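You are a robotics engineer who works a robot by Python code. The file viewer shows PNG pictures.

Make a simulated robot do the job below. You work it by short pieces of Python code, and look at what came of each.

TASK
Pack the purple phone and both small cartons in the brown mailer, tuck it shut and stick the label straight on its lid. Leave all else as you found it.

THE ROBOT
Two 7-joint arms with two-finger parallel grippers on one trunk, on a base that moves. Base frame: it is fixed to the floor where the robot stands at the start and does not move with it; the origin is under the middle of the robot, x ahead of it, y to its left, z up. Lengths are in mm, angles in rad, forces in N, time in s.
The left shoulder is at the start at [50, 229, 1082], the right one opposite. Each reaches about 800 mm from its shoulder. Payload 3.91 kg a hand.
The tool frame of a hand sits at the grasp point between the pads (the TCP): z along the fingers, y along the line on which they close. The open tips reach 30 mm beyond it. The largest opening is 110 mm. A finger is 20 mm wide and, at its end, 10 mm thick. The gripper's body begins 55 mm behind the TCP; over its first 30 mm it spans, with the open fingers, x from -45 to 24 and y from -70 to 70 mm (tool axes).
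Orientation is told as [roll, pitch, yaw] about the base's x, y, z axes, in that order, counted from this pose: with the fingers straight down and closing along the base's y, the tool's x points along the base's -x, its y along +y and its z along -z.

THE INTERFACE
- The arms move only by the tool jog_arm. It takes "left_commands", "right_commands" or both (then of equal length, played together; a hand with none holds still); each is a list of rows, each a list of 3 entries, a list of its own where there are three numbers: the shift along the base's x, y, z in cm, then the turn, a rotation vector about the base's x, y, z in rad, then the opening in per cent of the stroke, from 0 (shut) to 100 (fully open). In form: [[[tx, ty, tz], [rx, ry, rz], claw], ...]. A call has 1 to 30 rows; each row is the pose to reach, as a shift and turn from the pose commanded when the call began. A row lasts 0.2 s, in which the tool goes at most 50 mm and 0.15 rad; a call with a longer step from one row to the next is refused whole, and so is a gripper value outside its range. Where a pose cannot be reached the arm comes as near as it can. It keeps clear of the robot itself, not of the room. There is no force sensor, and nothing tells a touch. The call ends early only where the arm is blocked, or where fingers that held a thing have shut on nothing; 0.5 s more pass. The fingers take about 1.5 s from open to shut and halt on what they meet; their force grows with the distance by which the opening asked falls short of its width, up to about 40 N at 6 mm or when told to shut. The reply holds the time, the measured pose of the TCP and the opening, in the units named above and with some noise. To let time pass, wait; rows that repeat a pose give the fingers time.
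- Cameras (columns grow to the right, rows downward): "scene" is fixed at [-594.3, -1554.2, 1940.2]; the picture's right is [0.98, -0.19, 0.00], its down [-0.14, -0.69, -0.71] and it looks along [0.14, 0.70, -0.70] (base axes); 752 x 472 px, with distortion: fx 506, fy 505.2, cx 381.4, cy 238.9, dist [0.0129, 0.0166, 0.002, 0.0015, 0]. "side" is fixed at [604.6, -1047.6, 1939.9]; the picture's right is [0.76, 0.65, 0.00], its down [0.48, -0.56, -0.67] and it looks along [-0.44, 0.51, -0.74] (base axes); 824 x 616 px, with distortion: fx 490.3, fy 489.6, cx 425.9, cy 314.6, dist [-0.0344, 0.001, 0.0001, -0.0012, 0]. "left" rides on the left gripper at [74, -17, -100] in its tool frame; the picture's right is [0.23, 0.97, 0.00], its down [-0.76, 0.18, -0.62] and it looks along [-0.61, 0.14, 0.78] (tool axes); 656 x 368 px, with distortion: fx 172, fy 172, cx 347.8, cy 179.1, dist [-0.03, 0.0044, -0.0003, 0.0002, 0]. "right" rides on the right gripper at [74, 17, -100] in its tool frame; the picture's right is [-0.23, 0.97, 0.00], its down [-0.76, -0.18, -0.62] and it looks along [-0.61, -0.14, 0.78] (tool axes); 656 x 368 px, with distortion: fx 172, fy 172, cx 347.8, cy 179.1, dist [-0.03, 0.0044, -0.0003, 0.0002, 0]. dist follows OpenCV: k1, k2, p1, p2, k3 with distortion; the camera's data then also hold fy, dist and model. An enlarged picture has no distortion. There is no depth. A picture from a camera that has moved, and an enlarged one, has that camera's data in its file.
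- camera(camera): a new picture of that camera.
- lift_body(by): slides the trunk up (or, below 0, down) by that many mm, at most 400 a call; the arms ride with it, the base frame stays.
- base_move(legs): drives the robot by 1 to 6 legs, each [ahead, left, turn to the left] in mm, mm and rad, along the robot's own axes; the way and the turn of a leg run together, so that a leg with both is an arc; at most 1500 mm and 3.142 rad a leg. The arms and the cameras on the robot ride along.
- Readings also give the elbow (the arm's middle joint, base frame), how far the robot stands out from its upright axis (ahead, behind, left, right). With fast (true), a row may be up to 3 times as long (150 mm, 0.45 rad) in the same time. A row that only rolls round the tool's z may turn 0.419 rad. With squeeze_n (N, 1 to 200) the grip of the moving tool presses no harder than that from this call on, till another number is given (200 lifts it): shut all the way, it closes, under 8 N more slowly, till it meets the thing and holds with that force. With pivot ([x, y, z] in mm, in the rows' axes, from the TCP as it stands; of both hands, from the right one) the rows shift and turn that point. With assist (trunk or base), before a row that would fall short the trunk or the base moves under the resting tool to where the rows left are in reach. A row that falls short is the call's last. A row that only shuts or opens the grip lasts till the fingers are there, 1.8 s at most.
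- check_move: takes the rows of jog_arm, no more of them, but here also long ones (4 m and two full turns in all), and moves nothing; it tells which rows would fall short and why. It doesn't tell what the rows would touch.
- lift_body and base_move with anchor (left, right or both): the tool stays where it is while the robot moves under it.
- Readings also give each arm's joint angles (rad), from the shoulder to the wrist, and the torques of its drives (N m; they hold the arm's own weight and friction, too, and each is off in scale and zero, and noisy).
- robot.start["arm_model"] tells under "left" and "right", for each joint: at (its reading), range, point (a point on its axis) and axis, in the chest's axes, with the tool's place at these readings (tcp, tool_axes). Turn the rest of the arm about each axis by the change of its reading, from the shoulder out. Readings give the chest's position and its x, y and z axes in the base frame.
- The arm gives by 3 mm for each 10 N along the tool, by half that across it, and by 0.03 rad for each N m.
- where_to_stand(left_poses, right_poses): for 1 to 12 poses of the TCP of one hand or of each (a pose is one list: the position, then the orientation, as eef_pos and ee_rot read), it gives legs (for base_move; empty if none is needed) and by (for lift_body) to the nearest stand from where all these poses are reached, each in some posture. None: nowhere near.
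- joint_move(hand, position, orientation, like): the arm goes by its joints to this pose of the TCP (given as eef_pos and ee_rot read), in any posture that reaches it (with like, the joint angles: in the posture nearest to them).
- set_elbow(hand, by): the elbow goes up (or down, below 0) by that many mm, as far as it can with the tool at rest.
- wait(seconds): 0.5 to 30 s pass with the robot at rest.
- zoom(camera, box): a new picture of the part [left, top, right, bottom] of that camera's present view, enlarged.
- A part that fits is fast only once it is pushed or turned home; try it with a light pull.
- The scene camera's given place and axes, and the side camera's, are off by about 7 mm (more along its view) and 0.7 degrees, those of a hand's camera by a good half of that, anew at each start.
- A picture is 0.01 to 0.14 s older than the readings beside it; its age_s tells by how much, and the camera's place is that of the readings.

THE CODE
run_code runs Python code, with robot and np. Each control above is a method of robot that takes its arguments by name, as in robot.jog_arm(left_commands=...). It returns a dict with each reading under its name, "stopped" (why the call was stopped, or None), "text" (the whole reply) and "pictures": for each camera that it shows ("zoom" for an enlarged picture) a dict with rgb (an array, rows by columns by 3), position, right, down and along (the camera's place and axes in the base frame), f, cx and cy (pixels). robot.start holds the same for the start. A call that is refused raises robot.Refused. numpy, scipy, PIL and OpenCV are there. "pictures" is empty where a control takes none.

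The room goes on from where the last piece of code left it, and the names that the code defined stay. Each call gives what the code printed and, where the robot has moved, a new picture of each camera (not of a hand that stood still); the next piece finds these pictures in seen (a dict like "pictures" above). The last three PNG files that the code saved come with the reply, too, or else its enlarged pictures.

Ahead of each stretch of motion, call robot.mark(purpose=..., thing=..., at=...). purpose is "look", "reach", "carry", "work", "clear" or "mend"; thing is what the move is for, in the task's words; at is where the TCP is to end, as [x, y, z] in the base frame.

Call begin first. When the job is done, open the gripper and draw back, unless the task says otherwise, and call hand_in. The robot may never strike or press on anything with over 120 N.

Request:
begin()

```text
The code runs in /workdir/runs/start0.
time: 0.0
left_eef_pos: [351.3, 35.4, 1116.5]
left_ee_rot: [0.001, 0.0, 0.0]
left_finger_gap: 109.7
left_joint angles: [1.847, 0.3, -1.136, 1.747, -1.185, 2.011, -1.55]
left_joint torques: [11.47, 0.03, 5.94, -3.7, 0.05, -0.21, -0.09]
left_elbow: [338.1, 303.9, 1172.2]
right_eef_pos: [307.1, -282.3, 1114.5]
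right_ee_rot: [0.0, 0.0, 0.001]
right_finger_gap: 109.9
right_joint angles: [-0.08, 2.176, 0.623, 2.075, -0.798, 1.658, -2.379]
right_joint torques: [5.55, 5.47, 6.17, -2.13, 0.07, -0.14, -0.1]
right_elbow: [80.6, -477.1, 1266.1]
trunk travel left (down, up): [-302.0, 201.0]
robot x, y, heading: [-0.8, 0.1, -0.006]
stands out: [408.0, 295.0, 366.0, 551.0]
chest position: [0.1, 0.5, 1082.1]
chest axes: [[1.0, 0.0, 0.0], [0.0, 1.0, 0.0], [0.0, 0.0, 1.0]]
at 0 s; pictures: scene, right, left, side
```

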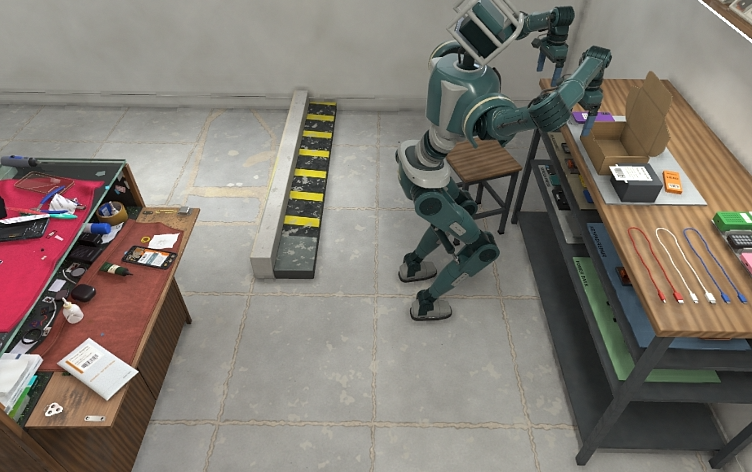

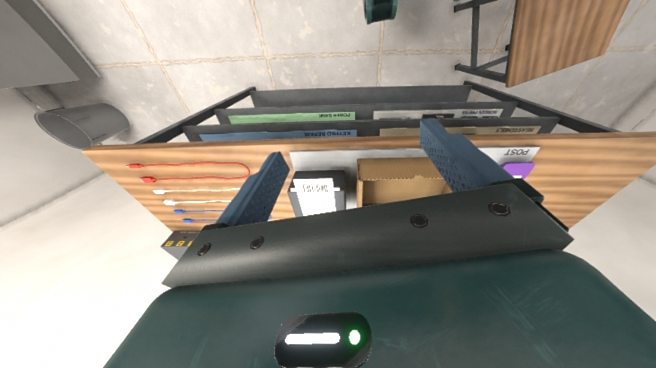

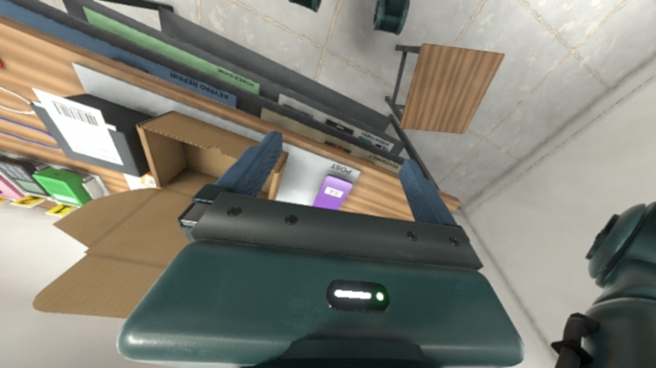

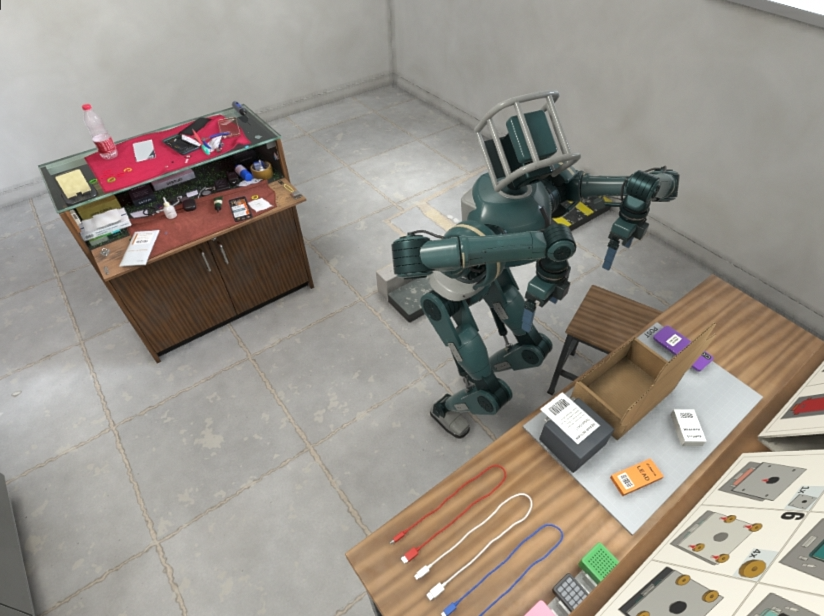

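```python
from PIL import Image
import cv2, json
def sv(p,name):
    Image.fromarray(p['rgb']).save(name)
r=robot.zoom(camera='side',box=[520,300,780,530]); z1=r['pictures']['zoom']; print(r['text']); print({k:v for k,v in z1.items() if k!='rgb'}, z1['rgb'].shape)
r=robot.zoom(camera='scene',box=[555,60,725,220]); z2=r['pictures']['zoom']
sv(z1,'a.png'); sv(z2,'b.png')
print(robot.start.keys()); print(robot.start['arm_model'])
print({k:v for k,v in robot.start['pictures']['left'].items() if k!='rgb'})
```

```text
2.59 times; it has an f, cx and cy of its own
{'position': array([  604.6, -1047.6,  1939.9]), 'right': array([0.7564, 0.6542, 0.    ]), 'down': array([ 0.4828, -0.5583, -0.6747]), 'along': array([-0.4414,  0.5103, -0.7381]), 'f': 1270.7, 'cx': -182.5, 'cy': 38.5, 'age_s': 0.063} (613, 824, 3)
dict_keys(['stopped', 'text', 'time', 'left_eef_pos', 'left_ee_rot', 'left_finger_gap', 'left_joint angles', 'left_joint torques', 'left_elbow', 'right_eef_pos', 'right_ee_rot', 'right_finger_gap', 'right_joint angles', 'right_joint torques', 'right_elbow', 'trunk travel left (down, up)', 'robot x, y, heading', 'stands out', 'chest position', 'chest axes', 'pictures', 'arm_model'])
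{'left': {'at': [1.84708, 0.30089, -1.13673, 1.7462, -1.18578, 2.00992, -1.5502], 'range': [[-1.15192, 2.96706], [-0.40143, 2.56563], [-2.56563, 2.56563], [0.03491, 2.51327], [-2.86234, 2.86234], [-2.00713, 2.00713], [-3.00197, 3.00197]], 'point': [[50.0, 164.6, 0.0], [50.0, 229.0, 0.0], [135.5, 256.6, 24.2], [337.7, 303.5, 90.3], [354.5, 219.5, 138.0], [350.7, 34.9, 224.7], [350.7, 34.9, 169.7]], 'axis': [[0.0, -1.0, 0.0], [-0.2729, 0.0, 0.9621], [-0.9189, -0.2963, -0.2606], [0.3674, -0.4017, -0.8388], [0.0187, 0.9049, -0.4252], [0.9998, -0.0207, 0.0], [0.0, 0.0, 1.0]], 'slides': [False, False, False, False, False, False, False], 'tcp': [350.7, 34.9, 34.7], 'tool_axes': [[-1.0, 0.0001, 0.0], [0.0001, 1.0, 0.0], [0.0, 0.0, -1.0]]}, 'right': {'at': [-0.08063, 2.1766, 0.62291, 2.0752, -0.79692, 1.65736, -2.37906], 'range': [[-1.15192, 2.96706], [-0.40143, 2.56563], [-2.56563, 2.56563], [0.03491, 2.51327], [-2.86234, 2.86234], [-2.00713, 2.00713], [-3.00197, 3.00197]], 'point': [[50.0, -164.6, 0.0], [50.0, -229.0, 0.0], [54.3, -305.5, 52.8], [81.2, -477.2, 184.2], [159.4, -422.3, 206.5], [306.3, -281.9, 224.2], [306.3, -281.9, 169.2]], 'axis': [[0.0, -1.0, 0.0], [-0.9967, 0.0, 0.0806], [0.0459, -0.8221, 0.5675], [-0.5277, 0.4624, 0.7125], [0.7204, 0.6881, 0.087], [-0.6907, 0.7231, -0.0001], [0.0004, 0.0003, -1.0]], 'slides': [False, False, False, False, False, False, False], 'tcp': [306.4, -281.9, 34.2], 'tool_axes': [[-1.0, 0.0001, -0.0004], [0.0001, 1.0, 0.0003], [0.0004, 0.0003, -1.0]]}}
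{'position': array([ 278.9,   16.6, 1216.3]), 'right': array([-2.272e-01,  9.739e-01, -3.000e-04]), 'down': array([0.7613, 0.1778, 0.6235]), 'along': array([ 0.6073,  0.1414, -0.7818]), 'f': 172.0, 'cx': 347.8, 'cy': 179.1, 'fy': 172.0, 'dist': array([-0.03  ,  0.0044, -0.0003,  0.0002,  0.    ]), 'model': 'radial', 'age_s': 0.026}
at 0 s; pictures: a.png, b.png
```

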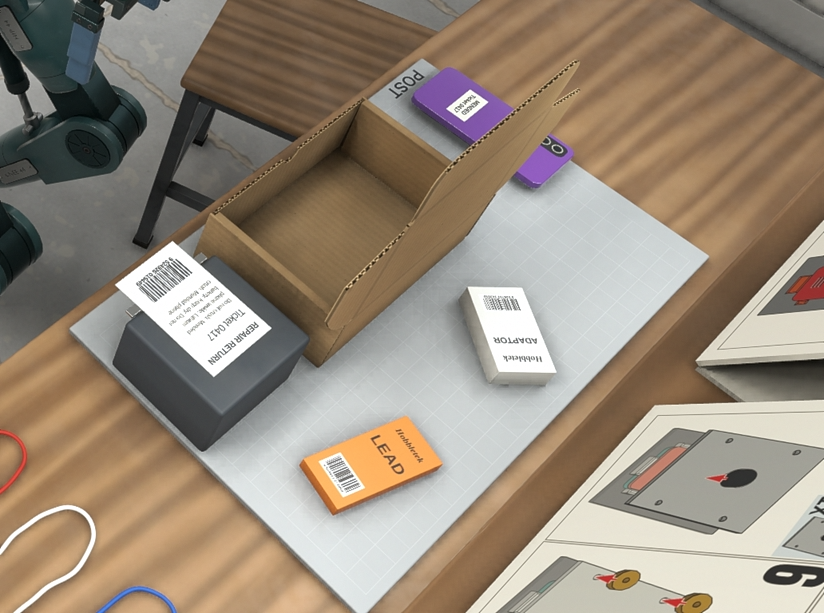

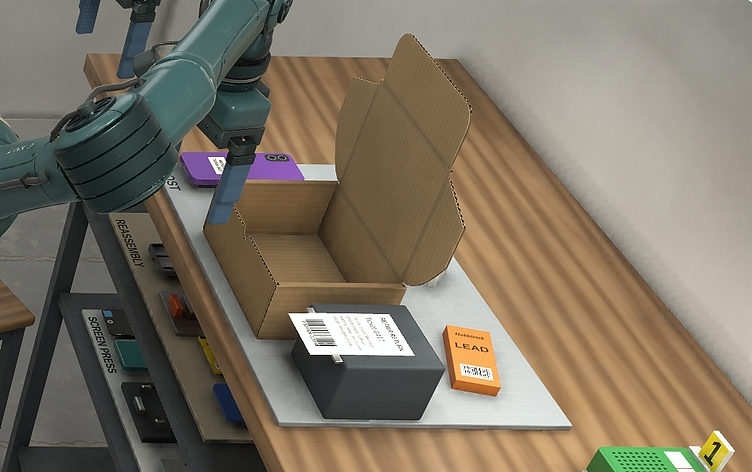

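```python
Z={}
def zm(cam,box,name):
    r=robot.zoom(camera=cam,box=box); p=r['pictures']['zoom']; Z[name]=p; sv(p,name+'.png'); print(name,p['rgb'].shape,p['f'],p['cx'],p['cy']); return p
zm('side',[565,315,725,445],'s1')
zm('scene',[570,62,690,185],'c1')
zm('left',[20,80,300,330],'l1')
```

```text
s1 (613, 824, 3) 2271.5 -616.9 -2.1
c1 (472, 752, 3) 1942.9 -571.2 678.4
l1 (373, 656, 3) 244.9 521.6 147.7
at 0 s; pictures: s1.png, c1.png, l1.png
```

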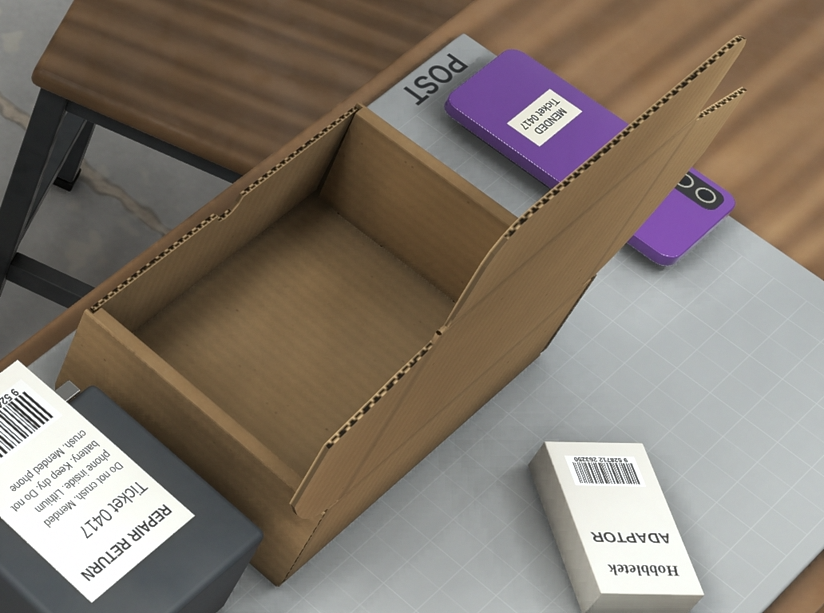

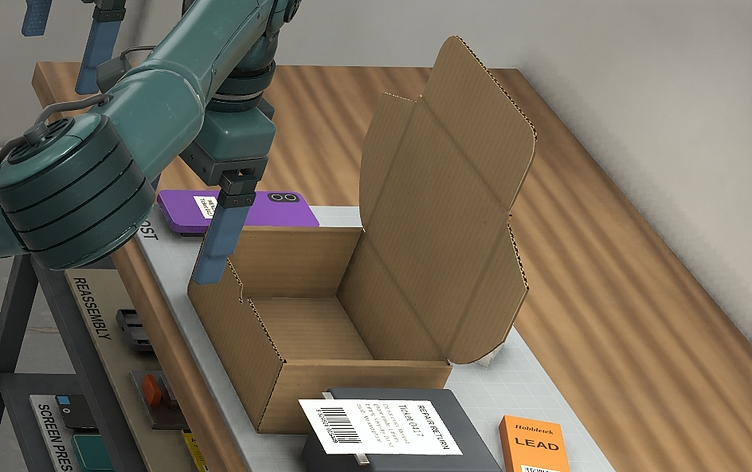

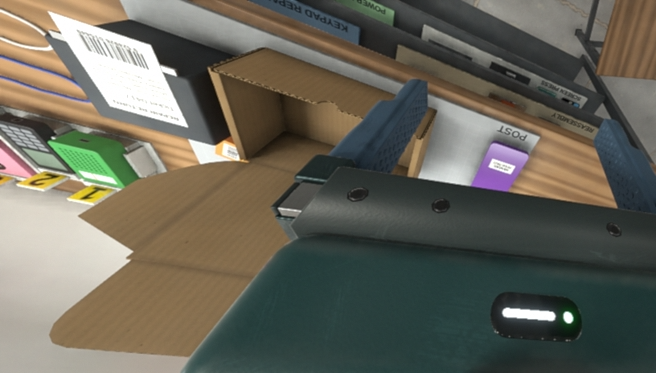

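```python
zm('scene',[575,110,680,185],'c2')
zm('scene',[600,65,700,140],'c3')
zm('scene',[595,150,700,215],'c4')
```

```text
c2 (472, 752, 3) 3183.2 -1161.5 810.4
c3 (472, 752, 3) 3183.2 -1299.0 1091.6
c4 (472, 752, 3) 3678.4 -1543.3 646.0
at 0 s; pictures: c2.png, c3.png, c4.png
```

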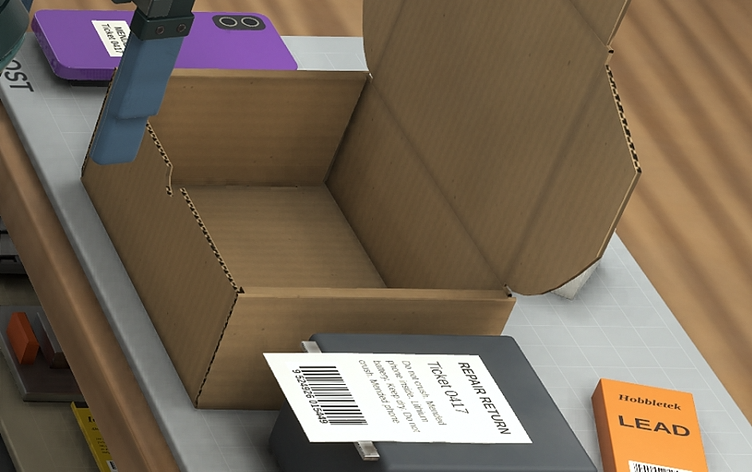

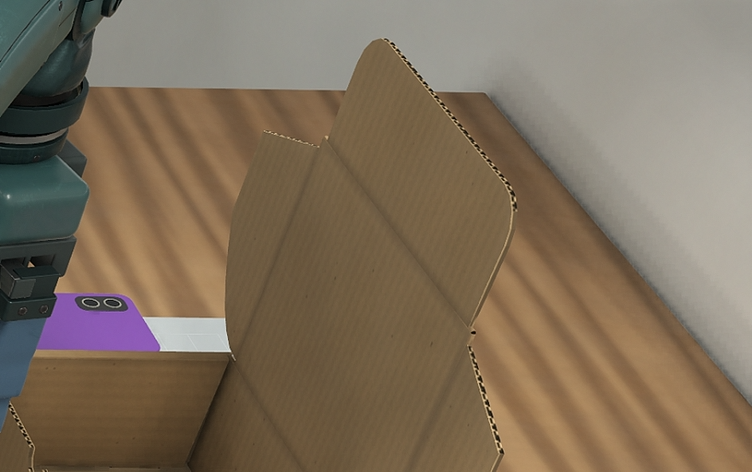

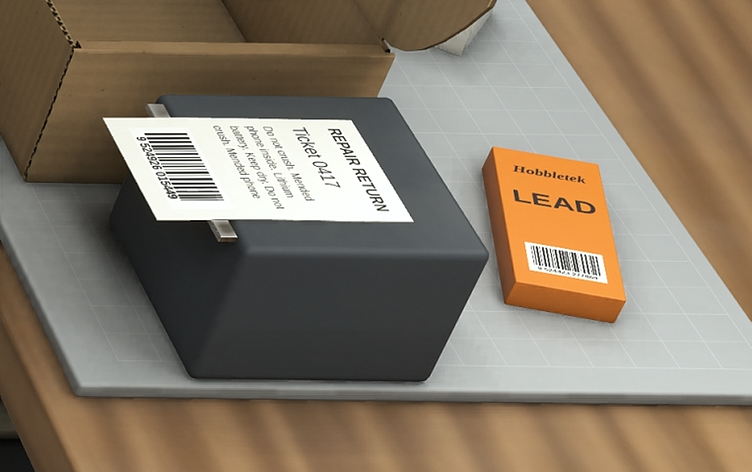

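```python
zm('side',[525,380,662,482],'s2')
zm('side',[600,395,737,500],'s3')
zm('side',[610,310,747,412],'s4')
```

```text
s2 (613, 824, 3) 2882.5 -584.2 -386.0
s3 (613, 824, 3) 2770.3 -981.6 -457.9
s4 (613, 824, 3) 2844.2 -1074.7 32.2
at 0 s; pictures: s2.png, s3.png, s4.png
```

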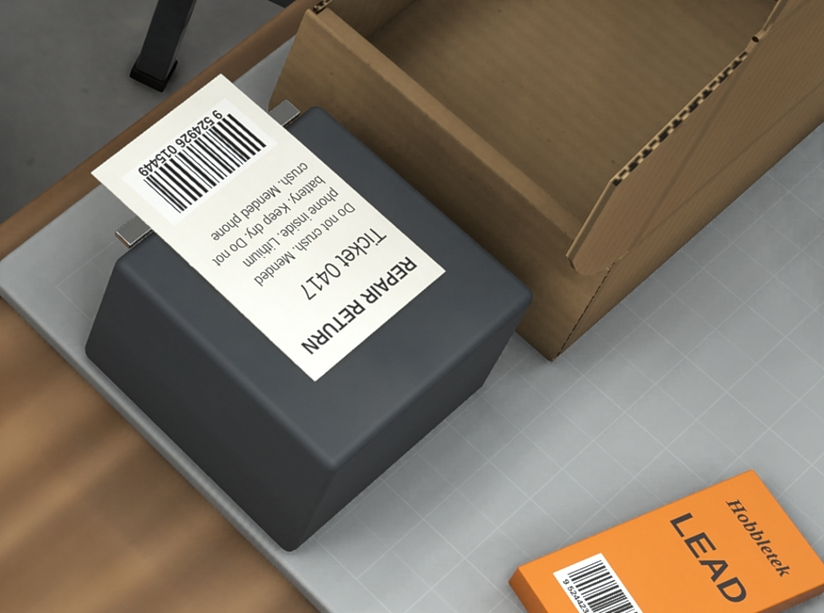

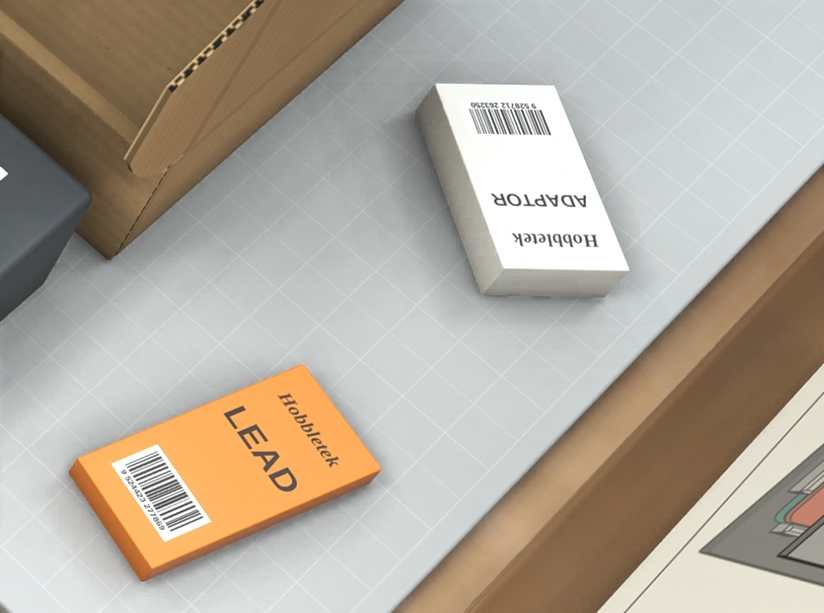

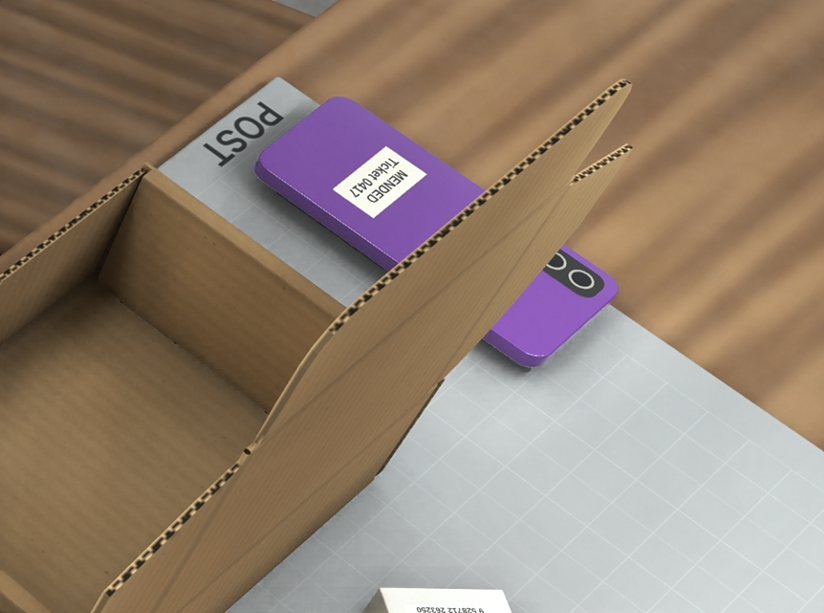

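```python
def crop(name,box,s,out):
    im=Image.fromarray(Z[name]['rgb']).crop(box); im=im.resize((im.width*s,im.height*s),Image.BICUBIC); im.save(out)
zm('scene',[535,50,645,145],'c5')
zm('side',[505,220,645,345],'s5')
zm('right',[270,120,550,230],'r1')
```

```text
c5 (472, 752, 3) 2510.0 -652.7 936.6
s5 (613, 824, 3) 2379.4 -317.4 464.2
r1 (373, 656, 3) 391.3 178.7 195.9
at 0 s; pictures: c5.png, s5.png, r1.png
```

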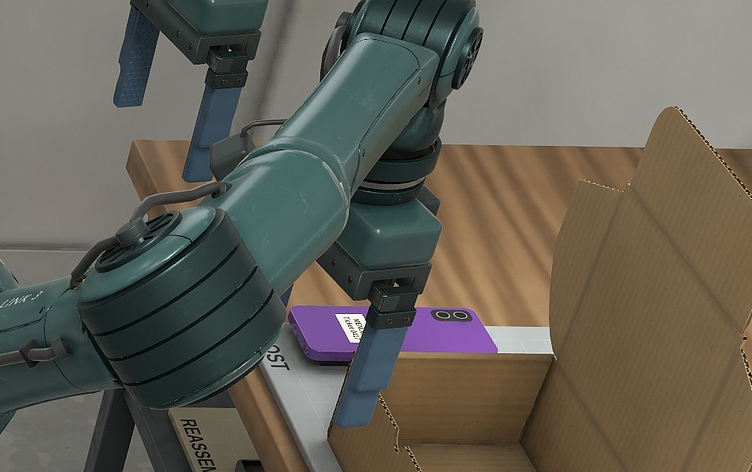

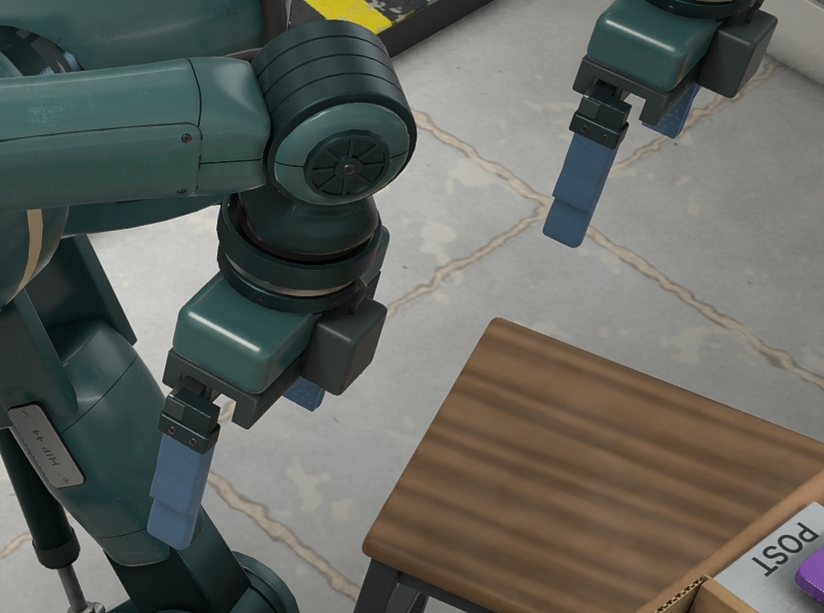

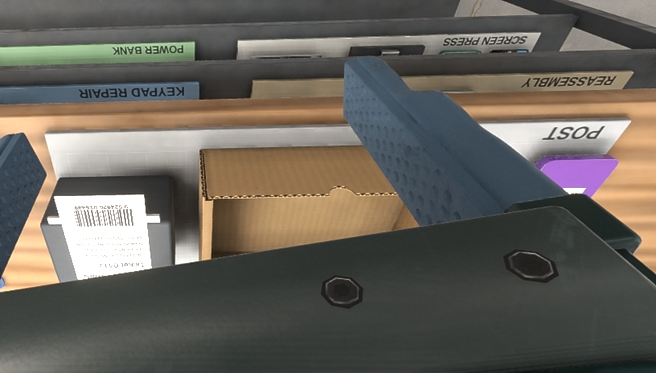

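```python
from scipy.spatial.transform import Rotation as Rot
from scipy.optimize import least_squares
np.set_printoptions(precision=1,suppress=True)
Z['s0']=z1; Z['c0']=z2
CAM={'s':'side','c':'scene','l':'left','r':'right'}
corr={c:np.zeros(6) for c in CAM.values()}
def campose(name,cr=None):
    p=Z[name]; c=(cr or corr)[CAM[name[0]]]
    R=np.array([p['right'],p['down'],p['along']]).T
    u,s,vt=np.linalg.svd(R); R=u@vt
    return np.array(p['position'])+R@c[:3], R@Rot.from_rotvec(c[3:]).as_matrix()
def proj(name,P,cr=None):
    o,R=campose(name,cr); p=Z[name]; q=(np.array(P,float)-o)@R
    return np.stack([p['f']*q[...,0]/q[...,2]+p['cx'],p['f']*q[...,1]/q[...,2]+p['cy']],-1)
def ray(name,uv,cr=None):
    o,R=campose(name,cr); p=Z[name]; d=R@np.array([(uv[0]-p['cx'])/p['f'],(uv[1]-p['cy'])/p['f'],1]); return o,d/np.linalg.norm(d)
def tri(obs,cr=None):
    A=np.zeros((3,3));b=np.zeros(3)
    for n,uv in obs.items():
        o,d=ray(n,uv,cr); M=np.eye(3)-np.outer(d,d); A+=M;b+=M@o
    P=np.linalg.solve(A,b)
    e=[np.linalg.norm(np.cross(P-ray(n,uv,cr)[0],ray(n,uv,cr)[1])) for n,uv in obs.items()]
    return P,np.array(e)
def onz(name,uv,z,ax=2):
    o,d=ray(name,uv); return o+d*(z-o[ax])/d[ax]
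OBS={'LA':{'c4':(104,118),'s2':(221,74),'r1':(143,195),'l1':(152,44)},
'LB':{'c4':(157,220),'s2':(91,173),'r1':(55,195),'l1':(49,11)},
'LC':{'c4':(413,221),'s2':(315,381),'l1':(111,111)},
'LD':{'c4':(352,121),'s2':(446,271),'l1':(188,127)},
'M1':{'c4':(76,387),'s0':(70,327),'r1':(46,133)},
'M2':{'s4':(278,77),'r1':(631,120),'l1':(540,137)},
'BFRt':{'c2':(238,292),'s1':(91,310),'l1':(209,68),'r1':(201,196)},
'BFRb':{'c2':(196,407),'r1':(200,150),'l1':(264,48)},
'BFLt':{'s1':(359,105),'l1':(436,110)},
'O1':{'c4':(493,147),'s3':(303,365)},
'O2':{'c4':(598,164),'s3':(381,469)},
'O3':{'c4':(626,301),'s3':(152,574)},
'O4':{'c4':(517,282),'s3':(78,458)},
'FLtip':{'c3':(264,130),'s4':(630,145)},
'FRtip':{'c3':(502,453),'s4':(107,591),'l1':(79,214)},
'LidR':{'c3':(473,332),'s4':(247,451),'l1':(126,259)},
}
KN=[((351.3,-29.5,1086.5),{'c5':(196,181),'s5':(561,241)}),((307.1,-347.3,1084.5),{'c5':(352,427),'s5':(168,541)}),((351.3,90.2,1086.5),{'c5':(128,106)})]
for k,o in OBS.items(): print(k,*tri(o))
for P,o in KN:
    for n,uv in o.items(): print(n,uv,proj(n,P))
def bundle():
    global corr
    names=list(OBS); cams=list(corr)
    x0=np.concatenate([np.concatenate([corr[c] for c in cams])]+[tri(OBS[k])[0] for k in names])
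    def f(x):
        cr={c:x[6*i:6*i+6] for i,c in enumerate(cams)}; res=[]
        for c in cams:
            s=1 if c in('side','scene') else .55
            res+=list(cr[c]/(s*np.array([5,5,8,.008,.008,.008])))
        cache={}
        def e(n,uv,P,sg):
            if n not in cache: cache[n]=campose(n,cr)
            o,R=cache[n]; p=Z[n]; q=(P-o)@R
            return [(q[0]-q[2]*(uv[0]-p['cx'])/p['f'])/sg,(q[1]-q[2]*(uv[1]-p['cy'])/p['f'])/sg]
        for j,k in enumerate(names):
            P=x[24+3*j:27+3*j]
            for n,uv in OBS[k].items(): res+=e(n,uv,P,1.0 if n[0] in 'sc' else 1.5)
        for P,o in KN:
            for n,uv in o.items(): res+=e(n,uv,np.array(P),1.5)
        return np.array(res)
    s=least_squares(f,x0,loss='soft_l1',x_scale=np.r_[np.tile([1,1,1,.001,.001,.001],4),np.ones(3*len(names))])
    corr={c:s.x[6*i:6*i+6] for i,c in enumerate(cams)}
    for c in cams: print(c,corr[c][:3],corr[c][3:]*1000)
    for k,o in OBS.items(): print(k,*tri(o))
    for P,o in KN:
        for n,uv in o.items(): print(n,uv,proj(n,P))
bundle()
```

```text
LA [ 429.7 -343.   942.3] [17.5  8.   5.9 11.8]
LB [ 414.1 -418.2  942.4] [17.5  8.1  4.5 13.5]
LC [ 526.2 -438.1  942.4] [18.4  6.9 18.8]
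LD [ 539.4 -364.5  941.1] [16.7  6.9 14.5]
M1 [ 386.7 -436.7  861.1] [12.8  9.3  9.9]
M2 [499.5 101.2 887.4] [4.4 6.3 4.9]
BFRt [ 441.9 -292.9  945.7] [18.1  7.3 13.   4.3]
BFRb [ 446.7 -295.8  863.4] [17.7  5.1 14.6]
BFLt [474.5 -53.3 930.6] [9.9 9.9]
O1 [ 667.8 -309.5  857.2] [8. 8.]
O2 [ 710.4 -331.5  856.6] [8. 8.]
O3 [ 659.3 -430.6  856.2] [6.7 6.7]
O4 [ 615.7 -408.3  858.3] [8. 8.]
FLtip [ 643.2  -26.9 1041.4] [9. 9.]
FRtip [ 574.5 -372.4 1055.8] [15.   6.5 11.5]
LidR [ 587.6 -307.9 1086.6] [15.7  5.1 12.8]
c5 (196, 181) [227.4 148.1]
s5 (561, 241) [577.7 247.5]
c5 (352, 427) [384.6 394.3]
s5 (168, 541) [177.8 554.6]
c5 (128, 106) [157.   73.8]
side [  0.6   6.5 -15.5] [ 0.3  1.1 -1.8]
scene [ 1.5 -2.   3.5] [ 8.2 11.7 -6.7]
left [ 2.1  0.1 -7.4] [-0.2 -0.8  2.9]
right [-0.7  5.4  8.4] [-2.8 -5.7  0.5]
LA [ 436.1 -346.1  952.1] [0.7 0.4 0.7 1.1]
LB [ 420.6 -420.5  951.8] [0.2 0.3 0.7 0.6]
LC [ 534.2 -443.4  954.5] [2.4 1.9 4. ]
LD [ 547.9 -369.6  953.1] [0.3 0.4 0.3]
M1 [ 397.8 -439.7  875.3] [0.5 0.4 0.4]
M2 [510.1 105.  878.7] [0.6 0.4 0.6]
BFRt [ 448.5 -296.6  955.5] [0.8 1.2 0.5 2. ]
BFRb [ 449.1 -296.8  880.1] [0.7 0.5 1. ]
BFLt [480.8 -53.5 925.8] [14.3 14.3]
O1 [ 675.5 -327.4  891. ] [0.1 0.1]
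O2 [ 717.1 -349.6  891.5] [0.1 0.1]
O3 [ 667.1 -446.3  889.5] [0.8 0.8]
O4 [ 624.5 -423.9  890.7] [0.3 0.3]
FLtip [ 651.3  -46.6 1070.3] [0. 0.]
FRtip [ 583.1 -379.4 1068.3] [1.3 1.1 1.7]
LidR [ 597.  -315.1 1099.2] [0.2 0.4 0.5]
c5 (196, 181) [197.2 180.8]
s5 (561, 241) [563.  240.4]
c5 (352, 427) [352.2 427.1]
s5 (168, 541) [166.9 541.3]
c5 (128, 106) [127.7 106.1]
at 0 s; pictures: none, as the robot has not moved
```

```python
zm('left',[215,125,375,215],'l2')
zm('left',[25,85,205,195],'l3')
zm('right',[345,145,465,210],'r2')
```

```text
l2 (373, 656, 3) 693.2 545.8 223.7
l3 (373, 656, 3) 554.5 1111.3 318.2
r2 (373, 656, 3) 927.7 14.9 195.1
at 0 s; pictures: l2.png, l3.png, r2.png
```

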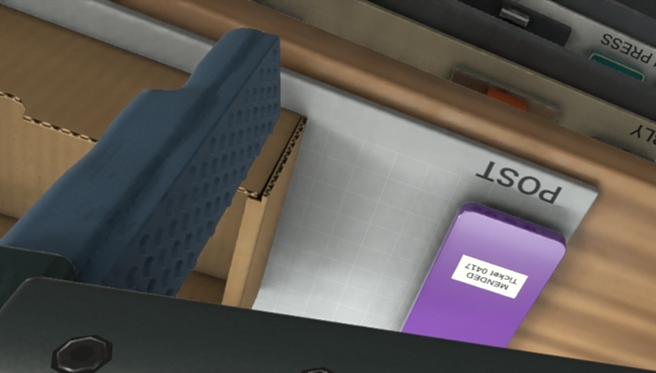

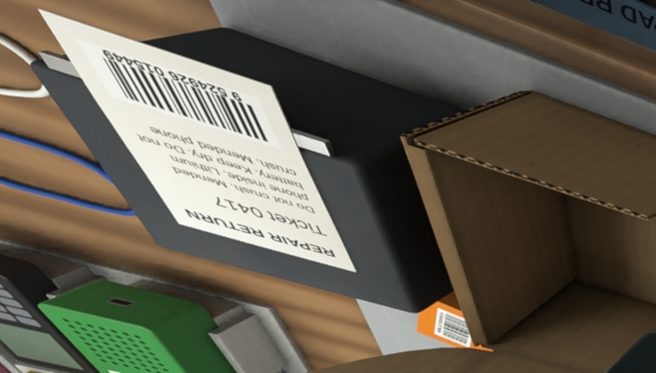

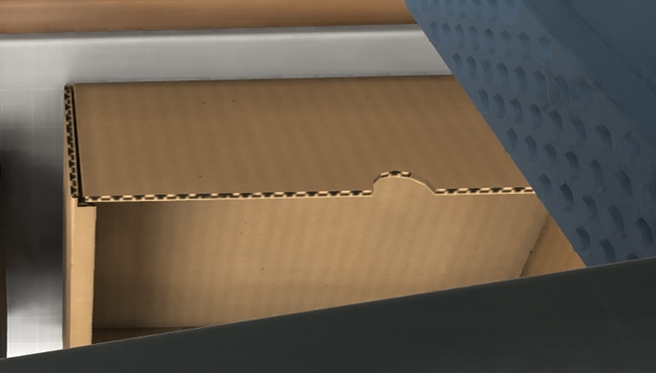

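```python
from PIL import ImageDraw
def sheet(items,out,h=20,s=8,cols=4):
    W=2*h*s; rows=(len(items)+cols-1)//cols
    S=Image.new('RGB',(cols*(W+4),rows*(W+4)))
    for i,(n,uv,lab) in enumerate(items):
        u,v=int(round(uv[0])),int(round(uv[1]))
        im=Image.fromarray(Z[n]['rgb']).crop((u-h,v-h,u+h,v+h)).resize((W,W),Image.BICUBIC)
        d=ImageDraw.Draw(im)
        for a in range(-h,h,5):
            for b in range(-h,h,5):
                x,y=(a+h+.5)*s,(b+h+.5)*s; r=3 if a==0 and b==0 else 1
                d.ellipse((x-r,y-r,x+r,y+r),fill=(255,0,0) if r==3 else (0,255,255))
        d.text((3,3),f'{lab} {n} {u},{v}',fill=(255,255,0))
        S.paste(im,((i%cols)*(W+4),(i//cols)*(W+4)))
    S.save(out)
sheet([('c2',(238,292),'FRt'),('s1',(91,310),'FRt'),('l3',(404,137),'FRt'),('r2',(78,200),'FRt'),
('c2',(115,70),'FLt'),('s4',(148,168),'FLt'),('l2',(262,198),'FLt'),('l2',(303,118),'FLb'),
('c2',(510,293),'BRt'),('s3',(160,172),'BRt'),('c2',(370,75),'BLt'),('s4',(442,382),'BLt')],'a.png')
```

```text
at 0 s; pictures: a.png
```

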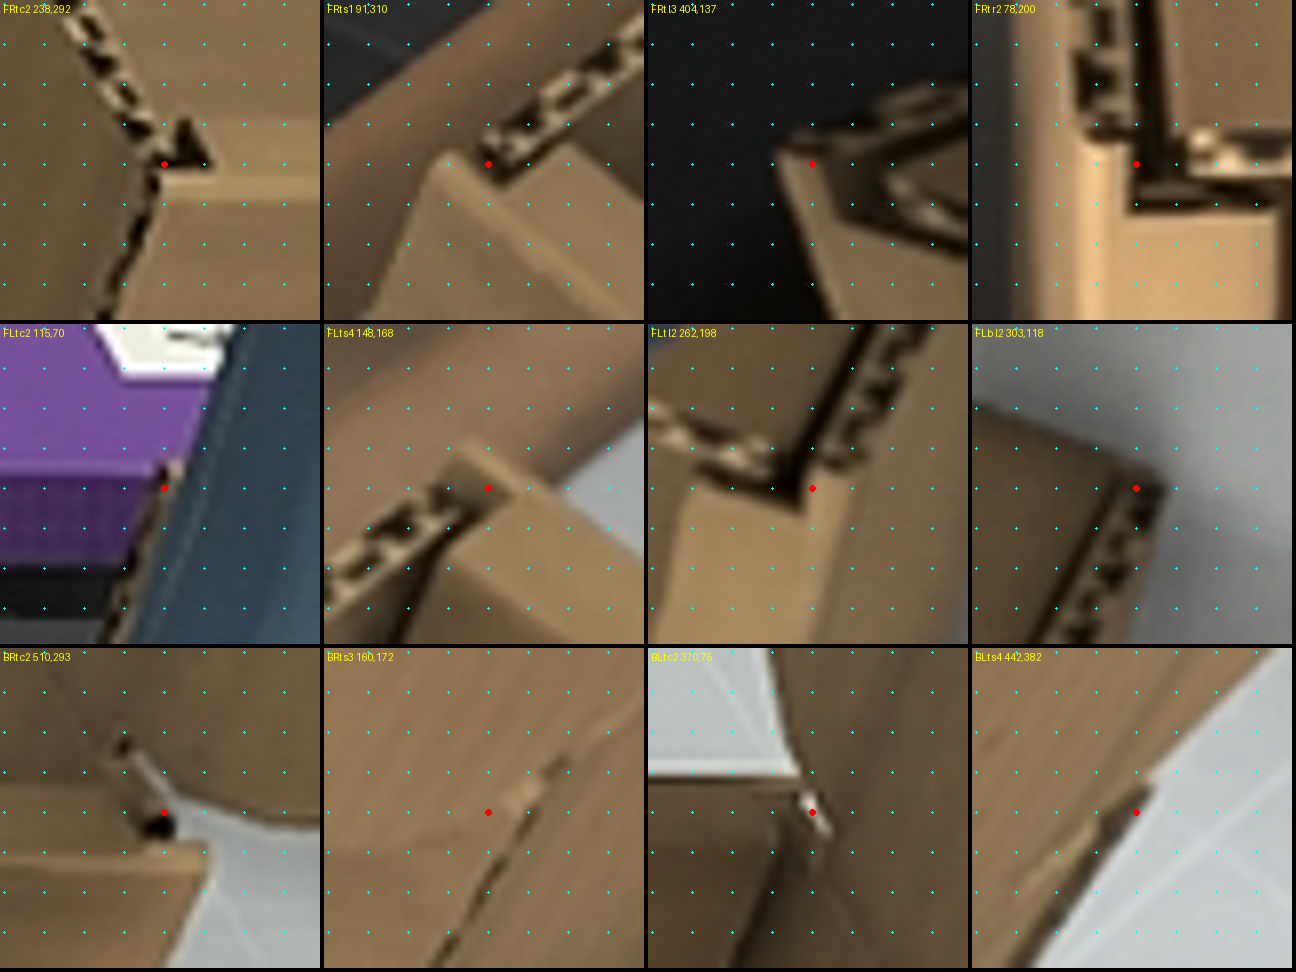

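```python
OBS.update({'BFRt':{'c2':(238,296),'s1':(84,312),'l3':(399.5,135.5),'r2':(71.5,197.5)},
'BFLt':{'c2':(116,66.5),'s4':(146.5,161.5),'l2':(268,196.5)},
'BBRt':{'c2':(516,299.5),'s3':(164,173)},
'BFRb':{'c2':(196,408),'r2':(64,84),'l3':(527,90)},
'LA':{'c4':(103,118),'s2':(221,74),'r1':(143,195),'l3':(272,85)},
'LB':{'c4':(157,220),'s2':(91,173),'r1':(55,195),'l3':(38,9)},
'LC':{'c4':(413,221),'s2':(315,381),'l3':(178,225)},
'LD':{'c4':(352,121),'s2':(446,271),'l3':(356,271)},
'M2':{'s4':(278,77),'r1':(631,120),'l2':(598,191)},
})
LEVEL=[['LA','LB','LC','LD'],['M1','M2'],['BFRt','BFLt','BBRt'],['O1','O2','O3','O4']]
def bundle(verbose=True):
    global corr
    names=list(OBS); cams=list(corr)
    x0=np.concatenate([np.concatenate([corr[c] for c in cams])]+[tri(OBS[k])[0] for k in names])
    def f(x):
        cr={c:x[6*i:6*i+6] for i,c in enumerate(cams)}; res=[]
        for c in cams:
            s=1 if c in('side','scene') else .55
            res+=list(cr[c]/(s*np.array([5,5,10,.008,.008,.008])))
        cache={}
        def e(n,uv,P,sg):
            if n not in cache: cache[n]=campose(n,cr)
            o,R=cache[n]; p=Z[n]; q=(P-o)@R
            return [(q[0]-q[2]*(uv[0]-p['cx'])/p['f'])/sg,(q[1]-q[2]*(uv[1]-p['cy'])/p['f'])/sg]
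        PP={}
        for j,k in enumerate(names):
            P=PP[k]=x[24+3*j:27+3*j]
            for n,uv in OBS[k].items(): res+=e(n,uv,P,0.7)
        for L in LEVEL:
            zs=np.array([PP[k][2] for k in L]); res+=list((zs-zs.mean())/.3)
        for P,o in KN:
            for n,uv in o.items(): res+=e(n,uv,np.array(P),1.5)
        return np.array(res)
    s=least_squares(f,x0,loss='soft_l1',f_scale=2,x_scale=np.r_[np.tile([1,1,1,.001,.001,.001],4),np.ones(3*len(names))])
    corr={c:s.x[6*i:6*i+6] for i,c in enumerate(cams)}
    for c in cams: print(c,corr[c][:3],corr[c][3:]*1000)
    if verbose:
        for k,o in OBS.items(): print(k,*tri(o))
        for P,o in KN:
            for n,uv in o.items(): print(n,uv,proj(n,P))
bundle()
```

```text
side [ -2.3   5.4 -13.9] [0.5 3.9 1.7]
scene [ 3.7 -6.3  0.7] [ 6.4  9.4 -4.3]
left [ 1.4 -0.2 -9.9] [-0.6  3.8  4.5]
right [-2.3  4.4  9.3] [-3.4 -4.2  0. ]
LA [ 435.3 -346.5  952.1] [0.2 0.1 0.5 0.6]
LB [ 419.7 -420.8  951.8] [0.2 0.1 0.8 0.6]
LC [ 531.7 -443.9  952.9] [0.4 0.2 0.5]
LD [ 547.2 -369.6  952.3] [0.3 0.4 0.4]
M1 [ 396.9 -439.9  875.4] [0.8 0.6 0.5]
M2 [511.  107.3 875.2] [0.2 0.1 0.3]
BFRt [ 447.1 -298.1  954.5] [0.2 0.5 0.3 0.4]
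BFRb [ 447.5 -297.7  879.1] [0.1 0.3 0.4]
BFLt [494.7 -67.7 954.8] [0.5 0.5 0.4]
O1 [ 675.1 -327.4  889.5] [0. 0.]
O2 [ 716.7 -349.7  889.8] [0.1 0.1]
O3 [ 666.2 -446.8  888.6] [0.9 0.9]
O4 [ 623.6 -424.2  889.8] [0.3 0.3]
FLtip [ 652.3  -45.2 1068.1] [0.1 0.1]
FRtip [ 582.5 -379.8 1067.8] [1.3 1.1 1.8]
LidR [ 596.5 -315.7 1098.9] [0.3 0.2 0.5]
BBRt [ 594.7 -329.   954. ] [0.3 0.3]
c5 (196, 181) [197.6 180.4]
s5 (561, 241) [561.1 239.7]
c5 (352, 427) [352.5 427.3]
s5 (168, 541) [166.9 542.3]
c5 (128, 106) [128.2 105.7]
at 0 s; pictures: none, as the robot has not moved
```

```python
YAW=-0.204
U=np.array([np.cos(YAW),np.sin(YAW),0]);V=np.array([-np.sin(YAW),np.cos(YAW),0]);W=np.array([0,0,1.])
B0=np.array([470.9,-182.9,0]); RB=np.array([U,V,W]).T
def tb(P): return (np.array(P)-B0)@RB
def fb(p): return B0+np.array(p,float)@RB.T
def onb(name,uv,ax,val):
    o,d=ray(name,uv); o=tb(o); d=d@RB; return o+d*(val-o[ax])/d[ax]
for k,o in OBS.items(): print(k,tb(tri(o)[0]))
print('tuck top L',tb(tri({'c3':(386,40),'s4':(626,82)})[0]),'R',tb(tri({'c3':(515,207),'s4':(334,329)})[0]))
print('flapL root',tb(tri({'c3':(319,146),'s4':(574,179)})[0]),'R root',tb(tri({'c3':(470,347),'s4':(240,462)})[0]))
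print('wall top inner R',onb('s1',(102,308),2,954.5),onb('c2',(400,288),2,954.5),'L',onb('s4',(144,177),2,954.5),onb('c2',(300,77),2,954.5),onb('c2',(300,70.5),2,954.5))
print('floor corners',onb('c2',(327,184),2,879),onb('s4',(98,276),2,879))
print('BRb',onb('s3',(112,260),2,876),'BLb',onb('s4',(381,473),2,876),'BLt',onb('s4',(444,379),2,954.5))
for z in (896,900,904):
    print('white',z,[onz('s3',uv,z) for uv in [(436,84),(555,86),(629,271),(504,268)]])
print('white bottom',[onz('s3',uv,876) for uv in [(416,110),(606,297),(482,294)]])
print('orange bottom',[onz('s3',uv,876) for uv in [(69,473),(142,582),(371,483)]],[onz('c4',uv,876) for uv in [(505,304),(615,323)]])
for z in (886,892,898):
    print('phone sticker',z,onz('s4',(386,147),z),onz('l2',(528,276),z))
for o in [{'s4':(386,147),'l2':(528,276),'c2':(94,21)},{'s4':(333,189),'l2':(462,255),'c2':(109,56)},{'s4':(373,218),'l2':(451,277)},{'s4':(426,175),'l2':(516,298)}]: print(*tri(o))
print('disp',[tb(tri(o)[0]) for o in [{'c4':(488,254),'s2':(333,468)},{'c4':(388,98),'s2':(532,293)},{'c4':(243,252),'s2':(119,263)}]])
print('mat far',onb('s0',(708,258),2,876),onb('c0',(572,425),2,876))
```

```text
LA [  -1.7 -167.4  952.1]
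LB [  -1.9 -243.3  951.8]
LC [ 112.4 -243.3  952.9]
LD [ 112.5 -167.4  952.3]
M1 [ -20.4 -266.7  875.4]
M2 [-19.5 292.3 875.2]
BFRt [   0.  -117.6  954.5]
BFRb [   0.4 -117.2  879.1]
BFLt [  0.  117.6 954.8]
O1 [ 229.2 -100.1  889.5]
O2 [ 274.5 -113.6  889.8]
O3 [ 244.7 -218.8  888.6]
O4 [ 198.4 -205.4  889.8]
FLtip [ 149.7  171.5 1068.1]
FRtip [ 149.2 -170.2 1067.8]
LidR [ 149.9 -104.6 1098.9]
BBRt [ 150.8 -118.   954. ]
tuck top L [ 151.3   85.9 1165.7] R [ 150.4  -92.6 1162.3]
flapL root [ 150.8  110.2 1091.2] R root [ 150.2 -105.8 1091.5]
wall top inner R [   4.1 -108.8  954.5] [  90.8 -108.6  954.5] L [  4.4 109.  954.5] [107.3 108.6 954.5] [109.7 115.9 954.5]
floor corners [149.7 111.6 879. ] [  4.7 112.3 879. ]
BRb [ 150.2 -114.3  876. ] BLb [149.9 123.2 876. ] BLt [150.9 116.6 954.5]
white 896 [array([ 664.7, -168.2,  896. ]), array([ 704.5, -135.3,  896. ]), array([ 760.1, -203.7,  896. ]), array([ 720.3, -236.2,  896. ])]
white 900 [array([ 664.5, -171.6,  900. ]), array([ 704.1, -138.8,  900. ]), array([ 759.6, -207. ,  900. ]), array([ 719.8, -239.3,  900. ])]
white 904 [array([ 664.3, -175. ,  904. ]), array([ 703.8, -142.3,  904. ]), array([ 759. , -210.2,  904. ]), array([ 719.4, -242.5,  904. ])]
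white bottom [array([ 664.1, -170. ,  876. ]), array([ 759.8, -205.8,  876. ]), array([ 719.8, -238.4,  876. ])]
orange bottom [array([ 623.8, -423.7,  876. ]), array([ 665.5, -446. ,  876. ]), array([ 717.3, -348.8,  876. ])] [array([ 624. , -423.8,  876. ]), array([ 666.2, -446.1,  876. ])]
phone sticker 886 [570.8  85.8 886. ] [580.7  77.9 886. ]
phone sticker 892 [571.   79.3 892. ] [575.2  76.8 892. ]
phone sticker 898 [571.2  72.8 898. ] [569.8  75.7 898. ]
[572.   75.4 895.8] [0.8 0.8 1.2]
[561.9  32.1 896.6] [0.3 0.6 0.8]
[583.5  27.9 895.9] [0. 0.]
[592.9  72.2 895. ] [0.7 0.7]
disp [array([ 138.9, -263.4,  949.8]), array([ 138.3, -146.4,  950. ]), array([  31.5, -262.1,  948.5])]
mat far [310.2 287.8 876. ] [ 308.9 -267.9  876. ]
at 0 s; pictures: none, as the robot has not moved
```

```python
def rect(name,o,ex,ey,nx,ny,s=4,grid=10,lab=None):
    # plane picture: o + a*ex + b*ey ; a in nx range (cols), b in ny range (rows)
    a=np.arange(nx[0],nx[1],1/s); b=np.arange(ny[0],ny[1],1/s)
    A,Bm=np.meshgrid(a,b); P=np.array(o,float)+A[...,None]*np.array(ex)+Bm[...,None]*np.array(ey)
    uv=proj(name,P).astype(np.float32)
    im=Image.fromarray(cv2.remap(Z[name]['rgb'],uv[...,0],uv[...,1],cv2.INTER_CUBIC)); d=ImageDraw.Draw(im)
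    for x in range(int(np.ceil(nx[0]/grid))*grid,int(nx[1]),grid):
        if x%(2*grid)==0: d.text(((x-nx[0])*s-8,0),str(x),fill=(255,255,0))
        for y in range(int(np.ceil(ny[0]/grid))*grid,int(ny[1]),grid):
            X,Y=(x-nx[0])*s,(y-ny[0])*s; d.ellipse((X-1,Y-1,X+1,Y+1),fill=(0,255,255) if (x%(5*grid) or y%(5*grid)) else (255,0,0))
    for y in range(int(np.ceil(ny[0]/grid))*grid,int(ny[1]),grid):
        if y%(2*grid)==0: d.text((0,(y-ny[0])*s-5),str(y),fill=(255,255,0))
    return im
def hcat(ims,out):
    S=Image.new('RGB',(sum(i.width+4 for i in ims),max(i.height for i in ims))); x=0
    for i in ims: S.paste(i,(x,0)); x+=i.width+4
    S.save(out)
hcat([rect(n,fb([0,0,896]),V,U,(190,310),(-10,190)) for n in ('s4','c2','l2')],'a.png')
hcat([rect(n,fb([149,0,954.5]),V,-W,(-190,190),(-230,20),s=2.5) for n in ('c1',)],'b.png')
zm('left',[300,160,370,215],'l4')
```

```text
l4 (373, 656, 3) 1163.3 414.8 129.3
at 0 s; pictures: a.png, b.png, l4.png
```

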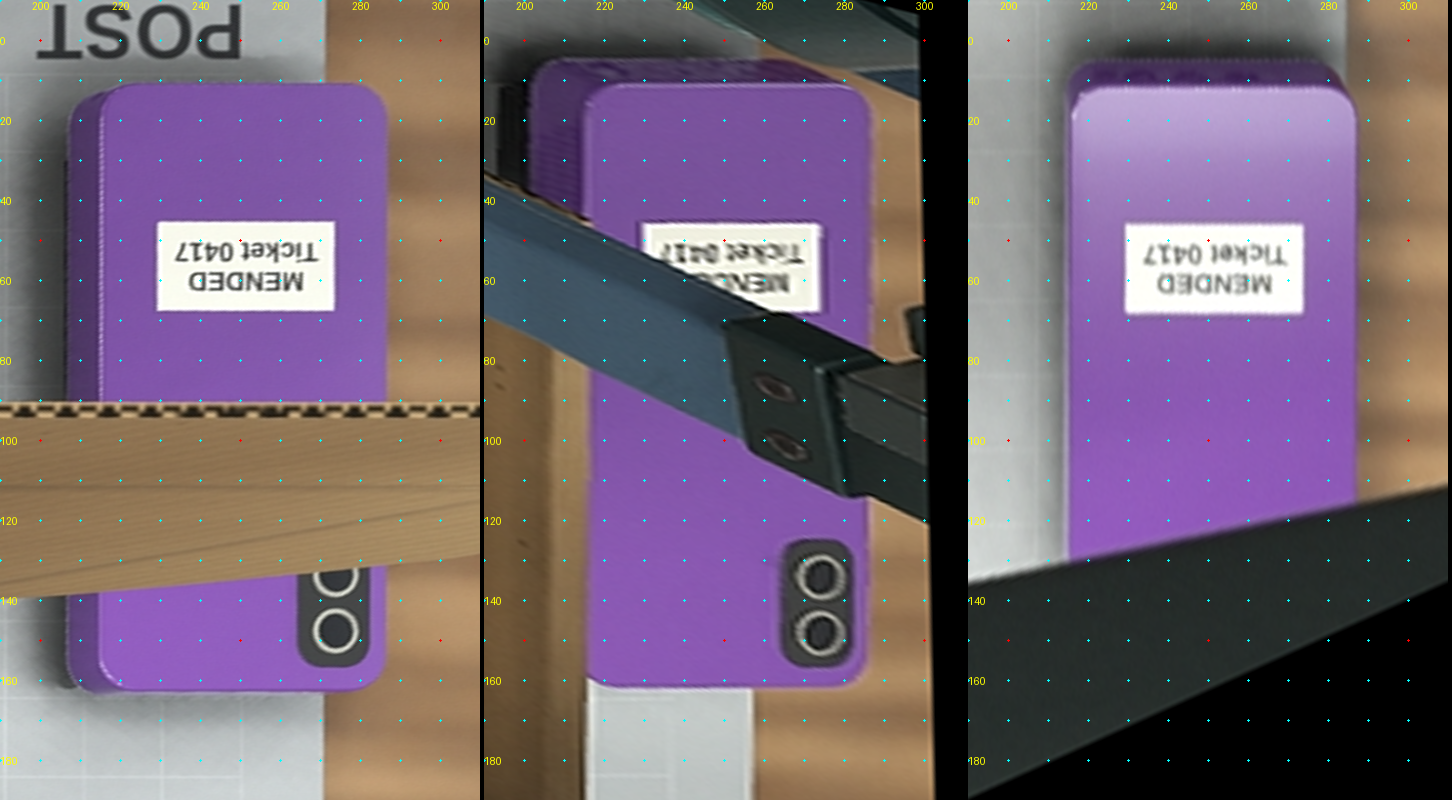

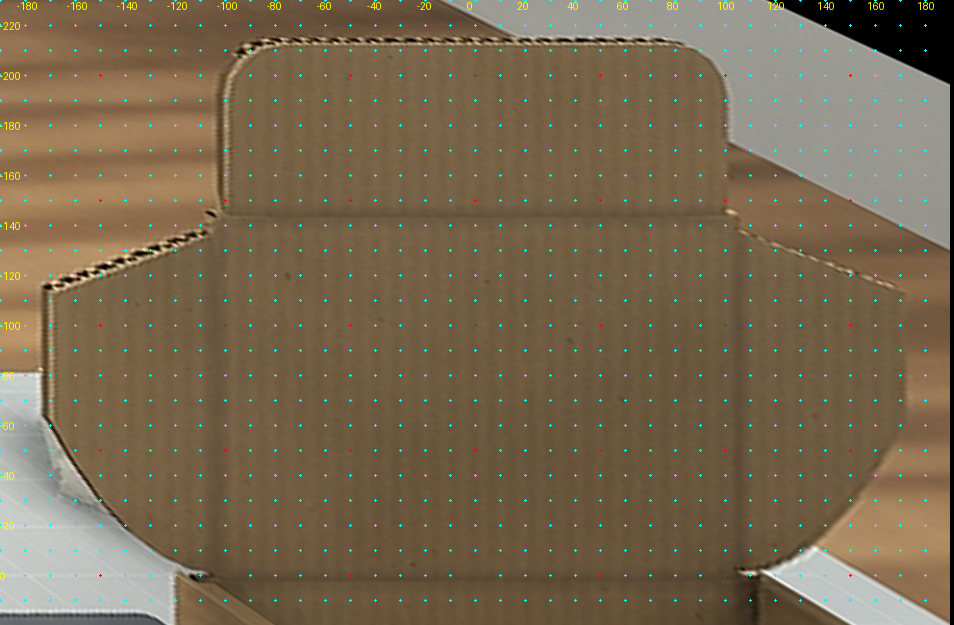

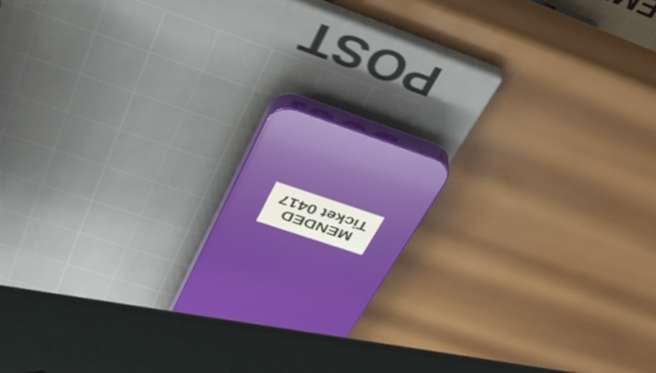

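```python
zm('scene',[370,120,640,340],'c6')
zm('side',[400,230,680,460],'s6')
zm('side',[470,140,700,310],'s7')
print(robot.check_move(left_commands=[[[10,0,0],[0,0,0],100],[[36,-22,-21],[0,0,-0.88],100]]))
print(robot.where_to_stand(left_poses=[[712,-187,908,0,0,-0.885]]))
```

```text
c6 (472, 752, 3) 1083.4 113.2 255.1
s6 (613, 824, 3) 1288.5 107.1 225.1
s7 (613, 824, 3) 1720.0 -155.0 626.6
{'stopped': None, 'text': 'left hand would fall short: row 2 (row 2: joint 2 at its end (1 is at the shoulder); short by 216.0 mm and 0.471 rad; no clear posture reaches the last pose from here; it does with the base 300.0 mm ahead and 0.0 to the left; with assist the robot looks for a place from which the rows are in reach)', 'left hand would fall short': 'row 2 (row 2: joint 2 at its end (1 is at the shoulder); short by 216.0 mm and 0.471 rad; no clear posture reaches the last pose from here; it does with the base 300.0 mm ahead and 0.0 to the left; with assist the robot looks for a place from which the rows are in reach)', 'pictures': {}}
{'stopped': None, 'text': 'legs: [[150.0, -150.0, 0.0], [0.0, 0.0, -0.524]]\nby: 0.0', 'legs': [[150.0, -150.0, 0.0], [0.0, 0.0, -0.524]], 'by': 0.0, 'pictures': {}}
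at 0 s; pictures: scene, side, c6.png, s6.png, s7.png
```

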